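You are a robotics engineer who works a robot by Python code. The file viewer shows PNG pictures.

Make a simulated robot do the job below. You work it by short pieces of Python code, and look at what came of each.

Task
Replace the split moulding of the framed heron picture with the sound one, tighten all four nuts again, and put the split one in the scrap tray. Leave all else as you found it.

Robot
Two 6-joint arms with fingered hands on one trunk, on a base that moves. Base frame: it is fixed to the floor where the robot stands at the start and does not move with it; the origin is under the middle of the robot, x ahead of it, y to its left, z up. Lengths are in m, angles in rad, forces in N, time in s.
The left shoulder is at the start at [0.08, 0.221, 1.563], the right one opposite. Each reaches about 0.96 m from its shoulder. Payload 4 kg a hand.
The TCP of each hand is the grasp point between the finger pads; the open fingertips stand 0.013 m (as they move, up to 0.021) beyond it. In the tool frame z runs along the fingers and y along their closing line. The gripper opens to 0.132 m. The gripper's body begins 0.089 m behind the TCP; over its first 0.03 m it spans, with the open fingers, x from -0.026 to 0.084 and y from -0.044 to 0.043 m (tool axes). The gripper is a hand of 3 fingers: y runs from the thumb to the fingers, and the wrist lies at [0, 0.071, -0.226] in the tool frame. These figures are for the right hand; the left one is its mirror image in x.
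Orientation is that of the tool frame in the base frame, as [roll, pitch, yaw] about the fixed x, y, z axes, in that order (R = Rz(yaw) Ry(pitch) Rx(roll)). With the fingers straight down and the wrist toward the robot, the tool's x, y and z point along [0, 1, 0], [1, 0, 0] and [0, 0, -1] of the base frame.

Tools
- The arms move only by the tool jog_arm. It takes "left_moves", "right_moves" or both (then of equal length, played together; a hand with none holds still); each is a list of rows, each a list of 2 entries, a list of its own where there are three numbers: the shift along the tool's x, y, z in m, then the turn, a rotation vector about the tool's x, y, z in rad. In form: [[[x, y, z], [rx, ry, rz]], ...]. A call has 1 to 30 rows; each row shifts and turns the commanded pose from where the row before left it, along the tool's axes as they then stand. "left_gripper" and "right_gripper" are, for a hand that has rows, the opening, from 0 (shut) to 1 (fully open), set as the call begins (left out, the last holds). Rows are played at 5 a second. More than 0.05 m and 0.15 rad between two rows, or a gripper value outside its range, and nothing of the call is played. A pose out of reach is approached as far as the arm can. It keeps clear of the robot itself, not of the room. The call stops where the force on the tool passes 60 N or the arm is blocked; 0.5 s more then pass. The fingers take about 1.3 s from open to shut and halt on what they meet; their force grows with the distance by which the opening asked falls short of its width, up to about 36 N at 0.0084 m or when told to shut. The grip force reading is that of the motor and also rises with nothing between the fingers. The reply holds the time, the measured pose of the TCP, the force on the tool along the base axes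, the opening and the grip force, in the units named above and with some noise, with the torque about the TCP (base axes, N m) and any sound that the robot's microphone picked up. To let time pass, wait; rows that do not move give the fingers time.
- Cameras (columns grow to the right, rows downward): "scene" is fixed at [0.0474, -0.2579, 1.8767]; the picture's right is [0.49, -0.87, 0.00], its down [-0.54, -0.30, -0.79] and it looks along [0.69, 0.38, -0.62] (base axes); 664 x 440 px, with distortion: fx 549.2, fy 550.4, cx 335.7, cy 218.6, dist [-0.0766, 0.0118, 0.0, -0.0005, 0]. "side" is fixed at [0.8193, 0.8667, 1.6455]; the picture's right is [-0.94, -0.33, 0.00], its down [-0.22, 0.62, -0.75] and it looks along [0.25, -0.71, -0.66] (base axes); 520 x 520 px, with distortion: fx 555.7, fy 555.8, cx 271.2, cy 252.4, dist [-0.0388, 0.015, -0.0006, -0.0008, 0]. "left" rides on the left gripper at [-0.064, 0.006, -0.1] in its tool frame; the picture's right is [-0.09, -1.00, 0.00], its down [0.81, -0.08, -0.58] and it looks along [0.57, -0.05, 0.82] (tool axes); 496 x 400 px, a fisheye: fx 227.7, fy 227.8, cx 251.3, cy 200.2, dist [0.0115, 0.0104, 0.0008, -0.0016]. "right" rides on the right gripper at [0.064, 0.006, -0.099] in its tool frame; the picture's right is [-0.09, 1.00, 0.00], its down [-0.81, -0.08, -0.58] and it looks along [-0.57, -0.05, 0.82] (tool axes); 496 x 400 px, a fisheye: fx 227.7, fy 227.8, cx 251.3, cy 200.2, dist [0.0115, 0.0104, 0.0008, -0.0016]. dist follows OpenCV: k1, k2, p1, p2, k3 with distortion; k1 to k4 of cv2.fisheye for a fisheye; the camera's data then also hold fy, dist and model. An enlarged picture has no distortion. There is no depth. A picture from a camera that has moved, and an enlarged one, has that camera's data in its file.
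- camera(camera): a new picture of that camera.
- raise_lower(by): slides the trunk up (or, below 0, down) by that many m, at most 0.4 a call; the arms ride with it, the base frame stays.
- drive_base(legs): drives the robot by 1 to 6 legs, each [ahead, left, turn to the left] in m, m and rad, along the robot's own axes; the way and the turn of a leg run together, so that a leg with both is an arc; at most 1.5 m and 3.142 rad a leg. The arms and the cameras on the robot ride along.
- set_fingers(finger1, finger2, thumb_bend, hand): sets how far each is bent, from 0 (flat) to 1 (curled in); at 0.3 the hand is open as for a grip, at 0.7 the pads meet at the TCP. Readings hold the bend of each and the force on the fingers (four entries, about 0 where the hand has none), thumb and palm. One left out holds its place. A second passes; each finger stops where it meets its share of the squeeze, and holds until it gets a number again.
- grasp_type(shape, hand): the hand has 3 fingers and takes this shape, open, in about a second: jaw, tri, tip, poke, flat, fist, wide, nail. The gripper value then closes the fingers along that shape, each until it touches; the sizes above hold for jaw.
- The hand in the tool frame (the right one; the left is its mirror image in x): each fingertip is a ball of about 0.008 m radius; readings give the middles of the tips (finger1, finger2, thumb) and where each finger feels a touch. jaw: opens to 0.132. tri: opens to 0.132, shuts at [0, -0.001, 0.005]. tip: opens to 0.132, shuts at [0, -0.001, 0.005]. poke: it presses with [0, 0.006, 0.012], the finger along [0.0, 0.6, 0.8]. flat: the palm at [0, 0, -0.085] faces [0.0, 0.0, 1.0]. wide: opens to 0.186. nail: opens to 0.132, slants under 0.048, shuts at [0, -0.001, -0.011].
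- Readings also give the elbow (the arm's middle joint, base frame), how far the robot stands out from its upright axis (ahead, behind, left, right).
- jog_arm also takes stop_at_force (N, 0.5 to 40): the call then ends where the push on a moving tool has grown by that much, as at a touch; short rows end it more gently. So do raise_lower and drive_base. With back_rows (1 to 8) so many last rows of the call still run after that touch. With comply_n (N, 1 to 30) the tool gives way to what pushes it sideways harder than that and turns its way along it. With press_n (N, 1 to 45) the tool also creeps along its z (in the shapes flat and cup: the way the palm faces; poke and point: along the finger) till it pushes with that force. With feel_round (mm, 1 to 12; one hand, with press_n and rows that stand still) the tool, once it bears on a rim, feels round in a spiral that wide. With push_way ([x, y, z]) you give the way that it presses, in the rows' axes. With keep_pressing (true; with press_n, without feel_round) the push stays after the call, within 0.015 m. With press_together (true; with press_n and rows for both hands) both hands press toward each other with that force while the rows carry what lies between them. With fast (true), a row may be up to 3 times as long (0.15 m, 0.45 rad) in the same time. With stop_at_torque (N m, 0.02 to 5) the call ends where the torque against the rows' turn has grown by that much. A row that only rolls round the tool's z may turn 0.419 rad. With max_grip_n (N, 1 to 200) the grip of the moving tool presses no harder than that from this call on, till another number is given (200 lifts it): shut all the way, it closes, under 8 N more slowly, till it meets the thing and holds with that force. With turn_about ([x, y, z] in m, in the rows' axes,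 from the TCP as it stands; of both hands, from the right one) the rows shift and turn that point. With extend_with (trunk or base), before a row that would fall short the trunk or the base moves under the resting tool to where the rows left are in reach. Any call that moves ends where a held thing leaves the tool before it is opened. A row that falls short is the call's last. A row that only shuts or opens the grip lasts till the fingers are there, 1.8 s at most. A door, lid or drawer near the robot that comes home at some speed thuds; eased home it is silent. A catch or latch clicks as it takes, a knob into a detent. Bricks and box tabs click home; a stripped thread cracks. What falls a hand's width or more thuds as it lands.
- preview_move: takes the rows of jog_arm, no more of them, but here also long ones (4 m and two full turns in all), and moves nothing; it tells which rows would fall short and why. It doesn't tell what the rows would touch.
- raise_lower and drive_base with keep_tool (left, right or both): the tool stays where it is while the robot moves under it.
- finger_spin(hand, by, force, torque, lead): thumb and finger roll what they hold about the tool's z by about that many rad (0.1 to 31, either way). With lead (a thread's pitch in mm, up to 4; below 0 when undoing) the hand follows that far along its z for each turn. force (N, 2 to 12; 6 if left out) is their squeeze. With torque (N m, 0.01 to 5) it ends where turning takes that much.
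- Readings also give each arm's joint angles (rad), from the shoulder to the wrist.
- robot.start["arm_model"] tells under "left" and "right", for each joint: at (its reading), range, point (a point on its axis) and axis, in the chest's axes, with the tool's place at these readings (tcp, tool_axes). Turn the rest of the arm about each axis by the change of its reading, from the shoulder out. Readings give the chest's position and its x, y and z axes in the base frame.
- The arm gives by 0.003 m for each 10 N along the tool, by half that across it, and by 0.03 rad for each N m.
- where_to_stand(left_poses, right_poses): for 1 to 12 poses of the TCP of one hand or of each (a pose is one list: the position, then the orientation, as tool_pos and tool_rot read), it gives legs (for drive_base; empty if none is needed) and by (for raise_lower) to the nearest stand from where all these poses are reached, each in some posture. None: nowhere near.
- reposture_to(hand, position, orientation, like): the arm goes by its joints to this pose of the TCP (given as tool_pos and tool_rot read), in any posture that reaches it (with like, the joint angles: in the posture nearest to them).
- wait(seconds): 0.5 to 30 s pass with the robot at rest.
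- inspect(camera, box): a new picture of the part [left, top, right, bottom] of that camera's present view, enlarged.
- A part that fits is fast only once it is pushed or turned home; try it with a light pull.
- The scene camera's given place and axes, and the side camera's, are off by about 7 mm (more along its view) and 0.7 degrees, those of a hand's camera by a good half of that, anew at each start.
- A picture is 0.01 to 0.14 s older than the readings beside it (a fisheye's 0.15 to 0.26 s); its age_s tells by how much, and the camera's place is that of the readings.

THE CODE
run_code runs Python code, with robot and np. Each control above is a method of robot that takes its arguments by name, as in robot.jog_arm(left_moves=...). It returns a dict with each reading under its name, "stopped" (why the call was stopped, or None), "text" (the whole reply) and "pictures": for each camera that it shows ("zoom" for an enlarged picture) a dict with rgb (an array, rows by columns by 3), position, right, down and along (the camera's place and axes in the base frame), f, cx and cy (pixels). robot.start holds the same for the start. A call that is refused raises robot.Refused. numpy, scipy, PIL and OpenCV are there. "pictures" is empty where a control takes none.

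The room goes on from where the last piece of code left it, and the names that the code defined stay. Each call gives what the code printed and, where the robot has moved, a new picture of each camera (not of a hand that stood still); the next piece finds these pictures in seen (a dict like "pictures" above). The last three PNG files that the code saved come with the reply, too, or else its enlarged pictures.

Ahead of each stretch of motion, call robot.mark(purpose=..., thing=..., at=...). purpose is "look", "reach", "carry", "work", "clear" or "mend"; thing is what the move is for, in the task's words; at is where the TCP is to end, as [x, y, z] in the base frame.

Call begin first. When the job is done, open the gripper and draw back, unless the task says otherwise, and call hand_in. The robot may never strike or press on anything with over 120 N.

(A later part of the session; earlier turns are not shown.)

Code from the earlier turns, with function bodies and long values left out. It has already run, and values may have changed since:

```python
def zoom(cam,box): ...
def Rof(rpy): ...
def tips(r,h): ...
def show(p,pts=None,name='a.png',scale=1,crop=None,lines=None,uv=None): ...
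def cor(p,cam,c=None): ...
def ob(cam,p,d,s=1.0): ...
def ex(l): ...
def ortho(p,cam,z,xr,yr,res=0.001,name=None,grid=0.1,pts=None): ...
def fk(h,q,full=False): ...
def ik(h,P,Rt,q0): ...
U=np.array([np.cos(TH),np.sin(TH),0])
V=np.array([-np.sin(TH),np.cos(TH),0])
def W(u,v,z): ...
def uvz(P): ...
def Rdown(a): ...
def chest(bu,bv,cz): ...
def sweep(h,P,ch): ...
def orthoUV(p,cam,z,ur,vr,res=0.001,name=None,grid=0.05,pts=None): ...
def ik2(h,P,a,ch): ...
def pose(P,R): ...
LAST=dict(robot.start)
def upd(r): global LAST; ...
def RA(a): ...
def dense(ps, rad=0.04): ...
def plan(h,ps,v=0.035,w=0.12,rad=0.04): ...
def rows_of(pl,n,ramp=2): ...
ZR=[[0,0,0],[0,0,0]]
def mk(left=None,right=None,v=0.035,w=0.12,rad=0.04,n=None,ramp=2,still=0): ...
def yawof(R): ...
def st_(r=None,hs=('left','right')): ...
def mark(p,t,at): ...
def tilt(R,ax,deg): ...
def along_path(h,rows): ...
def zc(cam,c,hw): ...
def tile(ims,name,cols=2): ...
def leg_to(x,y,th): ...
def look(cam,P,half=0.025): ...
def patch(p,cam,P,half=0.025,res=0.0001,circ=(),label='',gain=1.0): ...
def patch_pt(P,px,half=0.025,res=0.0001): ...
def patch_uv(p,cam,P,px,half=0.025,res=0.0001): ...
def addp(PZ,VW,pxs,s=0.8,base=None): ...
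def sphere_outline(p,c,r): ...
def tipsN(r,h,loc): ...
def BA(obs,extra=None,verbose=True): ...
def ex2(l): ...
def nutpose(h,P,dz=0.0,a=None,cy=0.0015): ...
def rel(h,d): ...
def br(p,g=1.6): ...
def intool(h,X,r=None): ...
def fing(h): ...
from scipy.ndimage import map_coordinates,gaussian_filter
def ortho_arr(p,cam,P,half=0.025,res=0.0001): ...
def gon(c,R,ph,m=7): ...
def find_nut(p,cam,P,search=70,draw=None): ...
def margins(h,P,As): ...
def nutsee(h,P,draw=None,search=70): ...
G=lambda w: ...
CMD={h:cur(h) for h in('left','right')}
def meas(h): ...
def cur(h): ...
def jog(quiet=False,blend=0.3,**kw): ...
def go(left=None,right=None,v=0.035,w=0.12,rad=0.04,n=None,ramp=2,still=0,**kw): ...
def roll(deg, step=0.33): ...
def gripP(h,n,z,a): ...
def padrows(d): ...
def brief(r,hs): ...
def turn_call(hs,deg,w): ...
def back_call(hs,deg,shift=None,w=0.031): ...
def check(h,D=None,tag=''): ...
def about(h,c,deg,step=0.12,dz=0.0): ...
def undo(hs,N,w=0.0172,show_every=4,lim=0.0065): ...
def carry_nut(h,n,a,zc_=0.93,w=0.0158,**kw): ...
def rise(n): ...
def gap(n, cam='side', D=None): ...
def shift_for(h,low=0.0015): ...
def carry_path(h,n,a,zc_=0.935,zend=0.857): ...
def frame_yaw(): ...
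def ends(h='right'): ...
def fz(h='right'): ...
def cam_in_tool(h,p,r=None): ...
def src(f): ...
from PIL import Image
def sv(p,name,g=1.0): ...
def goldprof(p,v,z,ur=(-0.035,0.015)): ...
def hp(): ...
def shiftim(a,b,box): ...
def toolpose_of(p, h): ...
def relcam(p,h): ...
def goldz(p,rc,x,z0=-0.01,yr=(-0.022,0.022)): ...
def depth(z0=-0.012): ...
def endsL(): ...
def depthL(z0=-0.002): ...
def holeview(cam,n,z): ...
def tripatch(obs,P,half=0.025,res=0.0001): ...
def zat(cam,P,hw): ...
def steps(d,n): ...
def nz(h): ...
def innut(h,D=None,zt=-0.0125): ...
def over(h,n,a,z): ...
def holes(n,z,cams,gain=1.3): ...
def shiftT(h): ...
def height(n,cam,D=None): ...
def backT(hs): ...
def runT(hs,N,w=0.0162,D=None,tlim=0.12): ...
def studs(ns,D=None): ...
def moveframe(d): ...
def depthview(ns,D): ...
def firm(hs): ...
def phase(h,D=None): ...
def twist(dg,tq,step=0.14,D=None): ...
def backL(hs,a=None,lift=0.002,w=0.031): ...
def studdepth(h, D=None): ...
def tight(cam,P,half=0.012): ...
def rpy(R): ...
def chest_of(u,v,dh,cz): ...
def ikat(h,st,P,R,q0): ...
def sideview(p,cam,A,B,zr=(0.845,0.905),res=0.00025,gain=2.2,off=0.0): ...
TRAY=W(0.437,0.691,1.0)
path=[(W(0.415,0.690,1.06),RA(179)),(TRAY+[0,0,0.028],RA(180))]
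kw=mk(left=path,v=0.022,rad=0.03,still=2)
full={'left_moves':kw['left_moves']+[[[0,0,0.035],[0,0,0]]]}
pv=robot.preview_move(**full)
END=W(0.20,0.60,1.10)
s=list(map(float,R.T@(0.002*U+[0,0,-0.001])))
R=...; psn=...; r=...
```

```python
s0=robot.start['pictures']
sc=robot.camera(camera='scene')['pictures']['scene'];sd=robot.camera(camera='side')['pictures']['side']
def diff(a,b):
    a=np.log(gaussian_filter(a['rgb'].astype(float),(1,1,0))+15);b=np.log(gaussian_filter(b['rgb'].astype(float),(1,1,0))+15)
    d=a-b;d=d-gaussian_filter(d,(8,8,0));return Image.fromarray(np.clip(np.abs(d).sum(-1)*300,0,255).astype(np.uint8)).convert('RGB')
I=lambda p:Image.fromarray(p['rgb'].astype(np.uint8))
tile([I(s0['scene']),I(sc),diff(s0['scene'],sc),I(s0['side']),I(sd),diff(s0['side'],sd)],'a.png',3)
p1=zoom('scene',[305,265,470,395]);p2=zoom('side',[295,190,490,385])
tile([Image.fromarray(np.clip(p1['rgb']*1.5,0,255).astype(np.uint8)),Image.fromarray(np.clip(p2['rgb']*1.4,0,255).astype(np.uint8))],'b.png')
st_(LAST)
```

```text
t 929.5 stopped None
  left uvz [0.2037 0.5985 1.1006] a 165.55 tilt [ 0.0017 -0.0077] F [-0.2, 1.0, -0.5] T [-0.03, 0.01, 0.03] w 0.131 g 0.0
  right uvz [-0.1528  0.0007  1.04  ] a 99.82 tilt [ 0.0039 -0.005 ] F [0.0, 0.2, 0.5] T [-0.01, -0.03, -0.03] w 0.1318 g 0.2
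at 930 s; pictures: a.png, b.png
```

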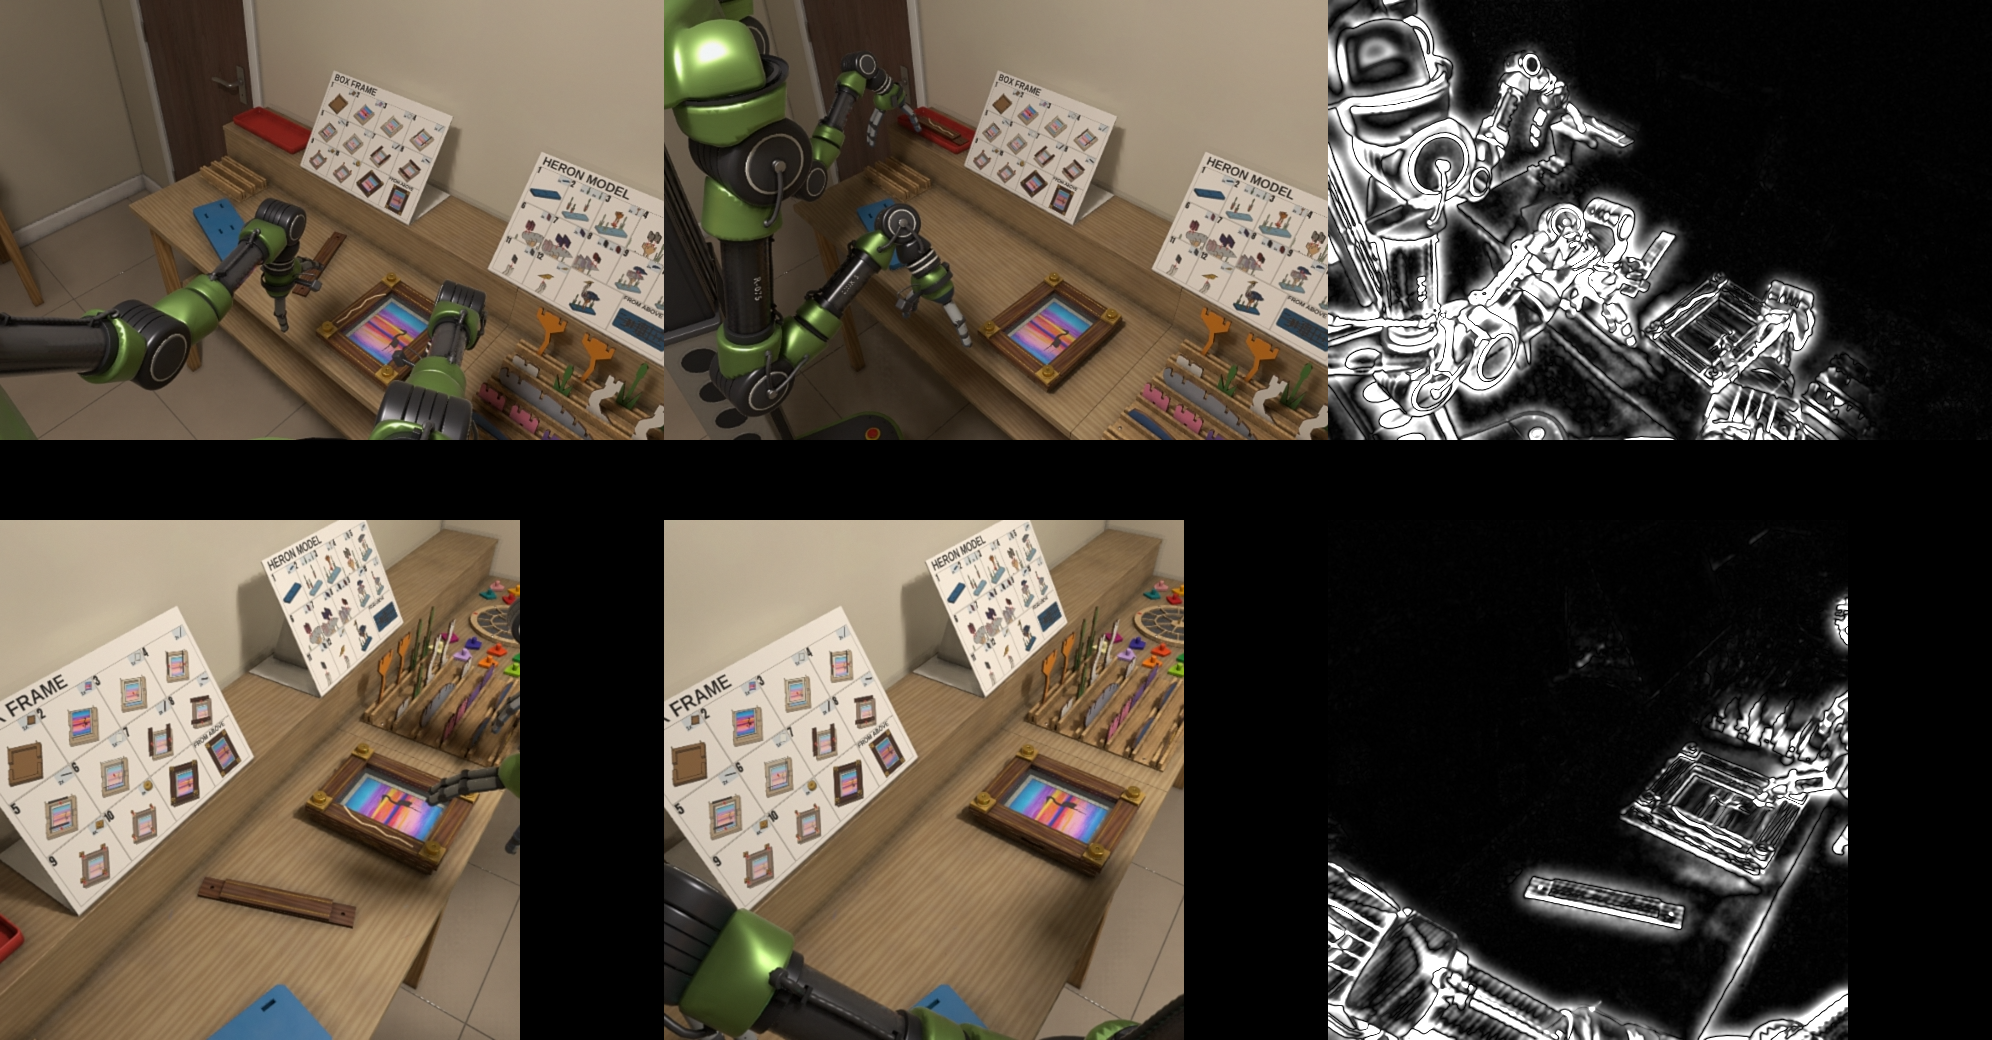

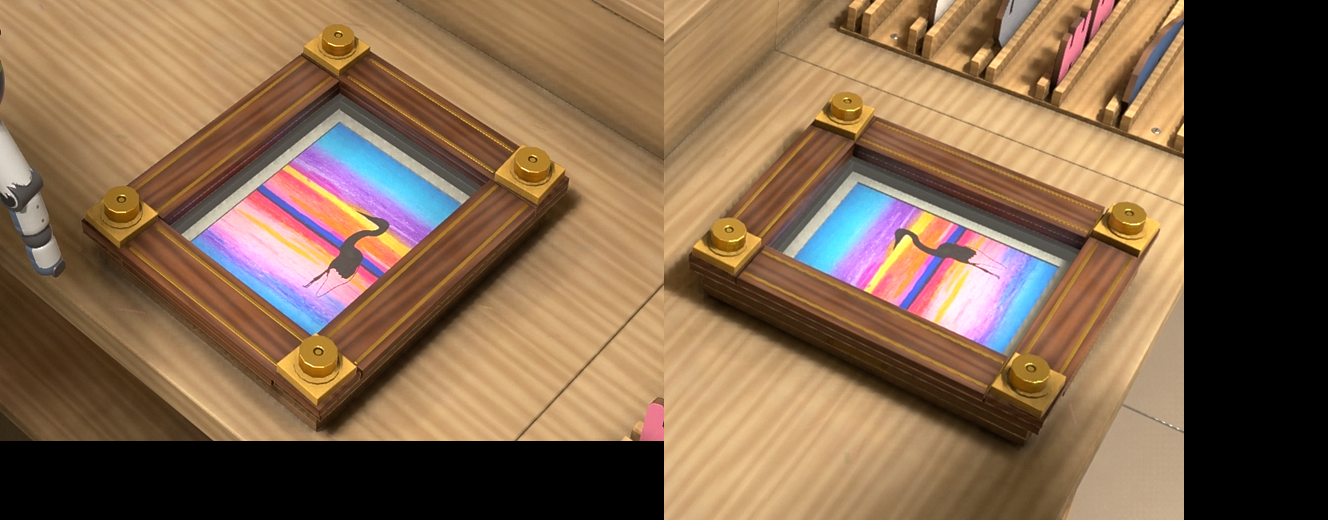

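Request:
hand_in()

```text
Handed in.
```

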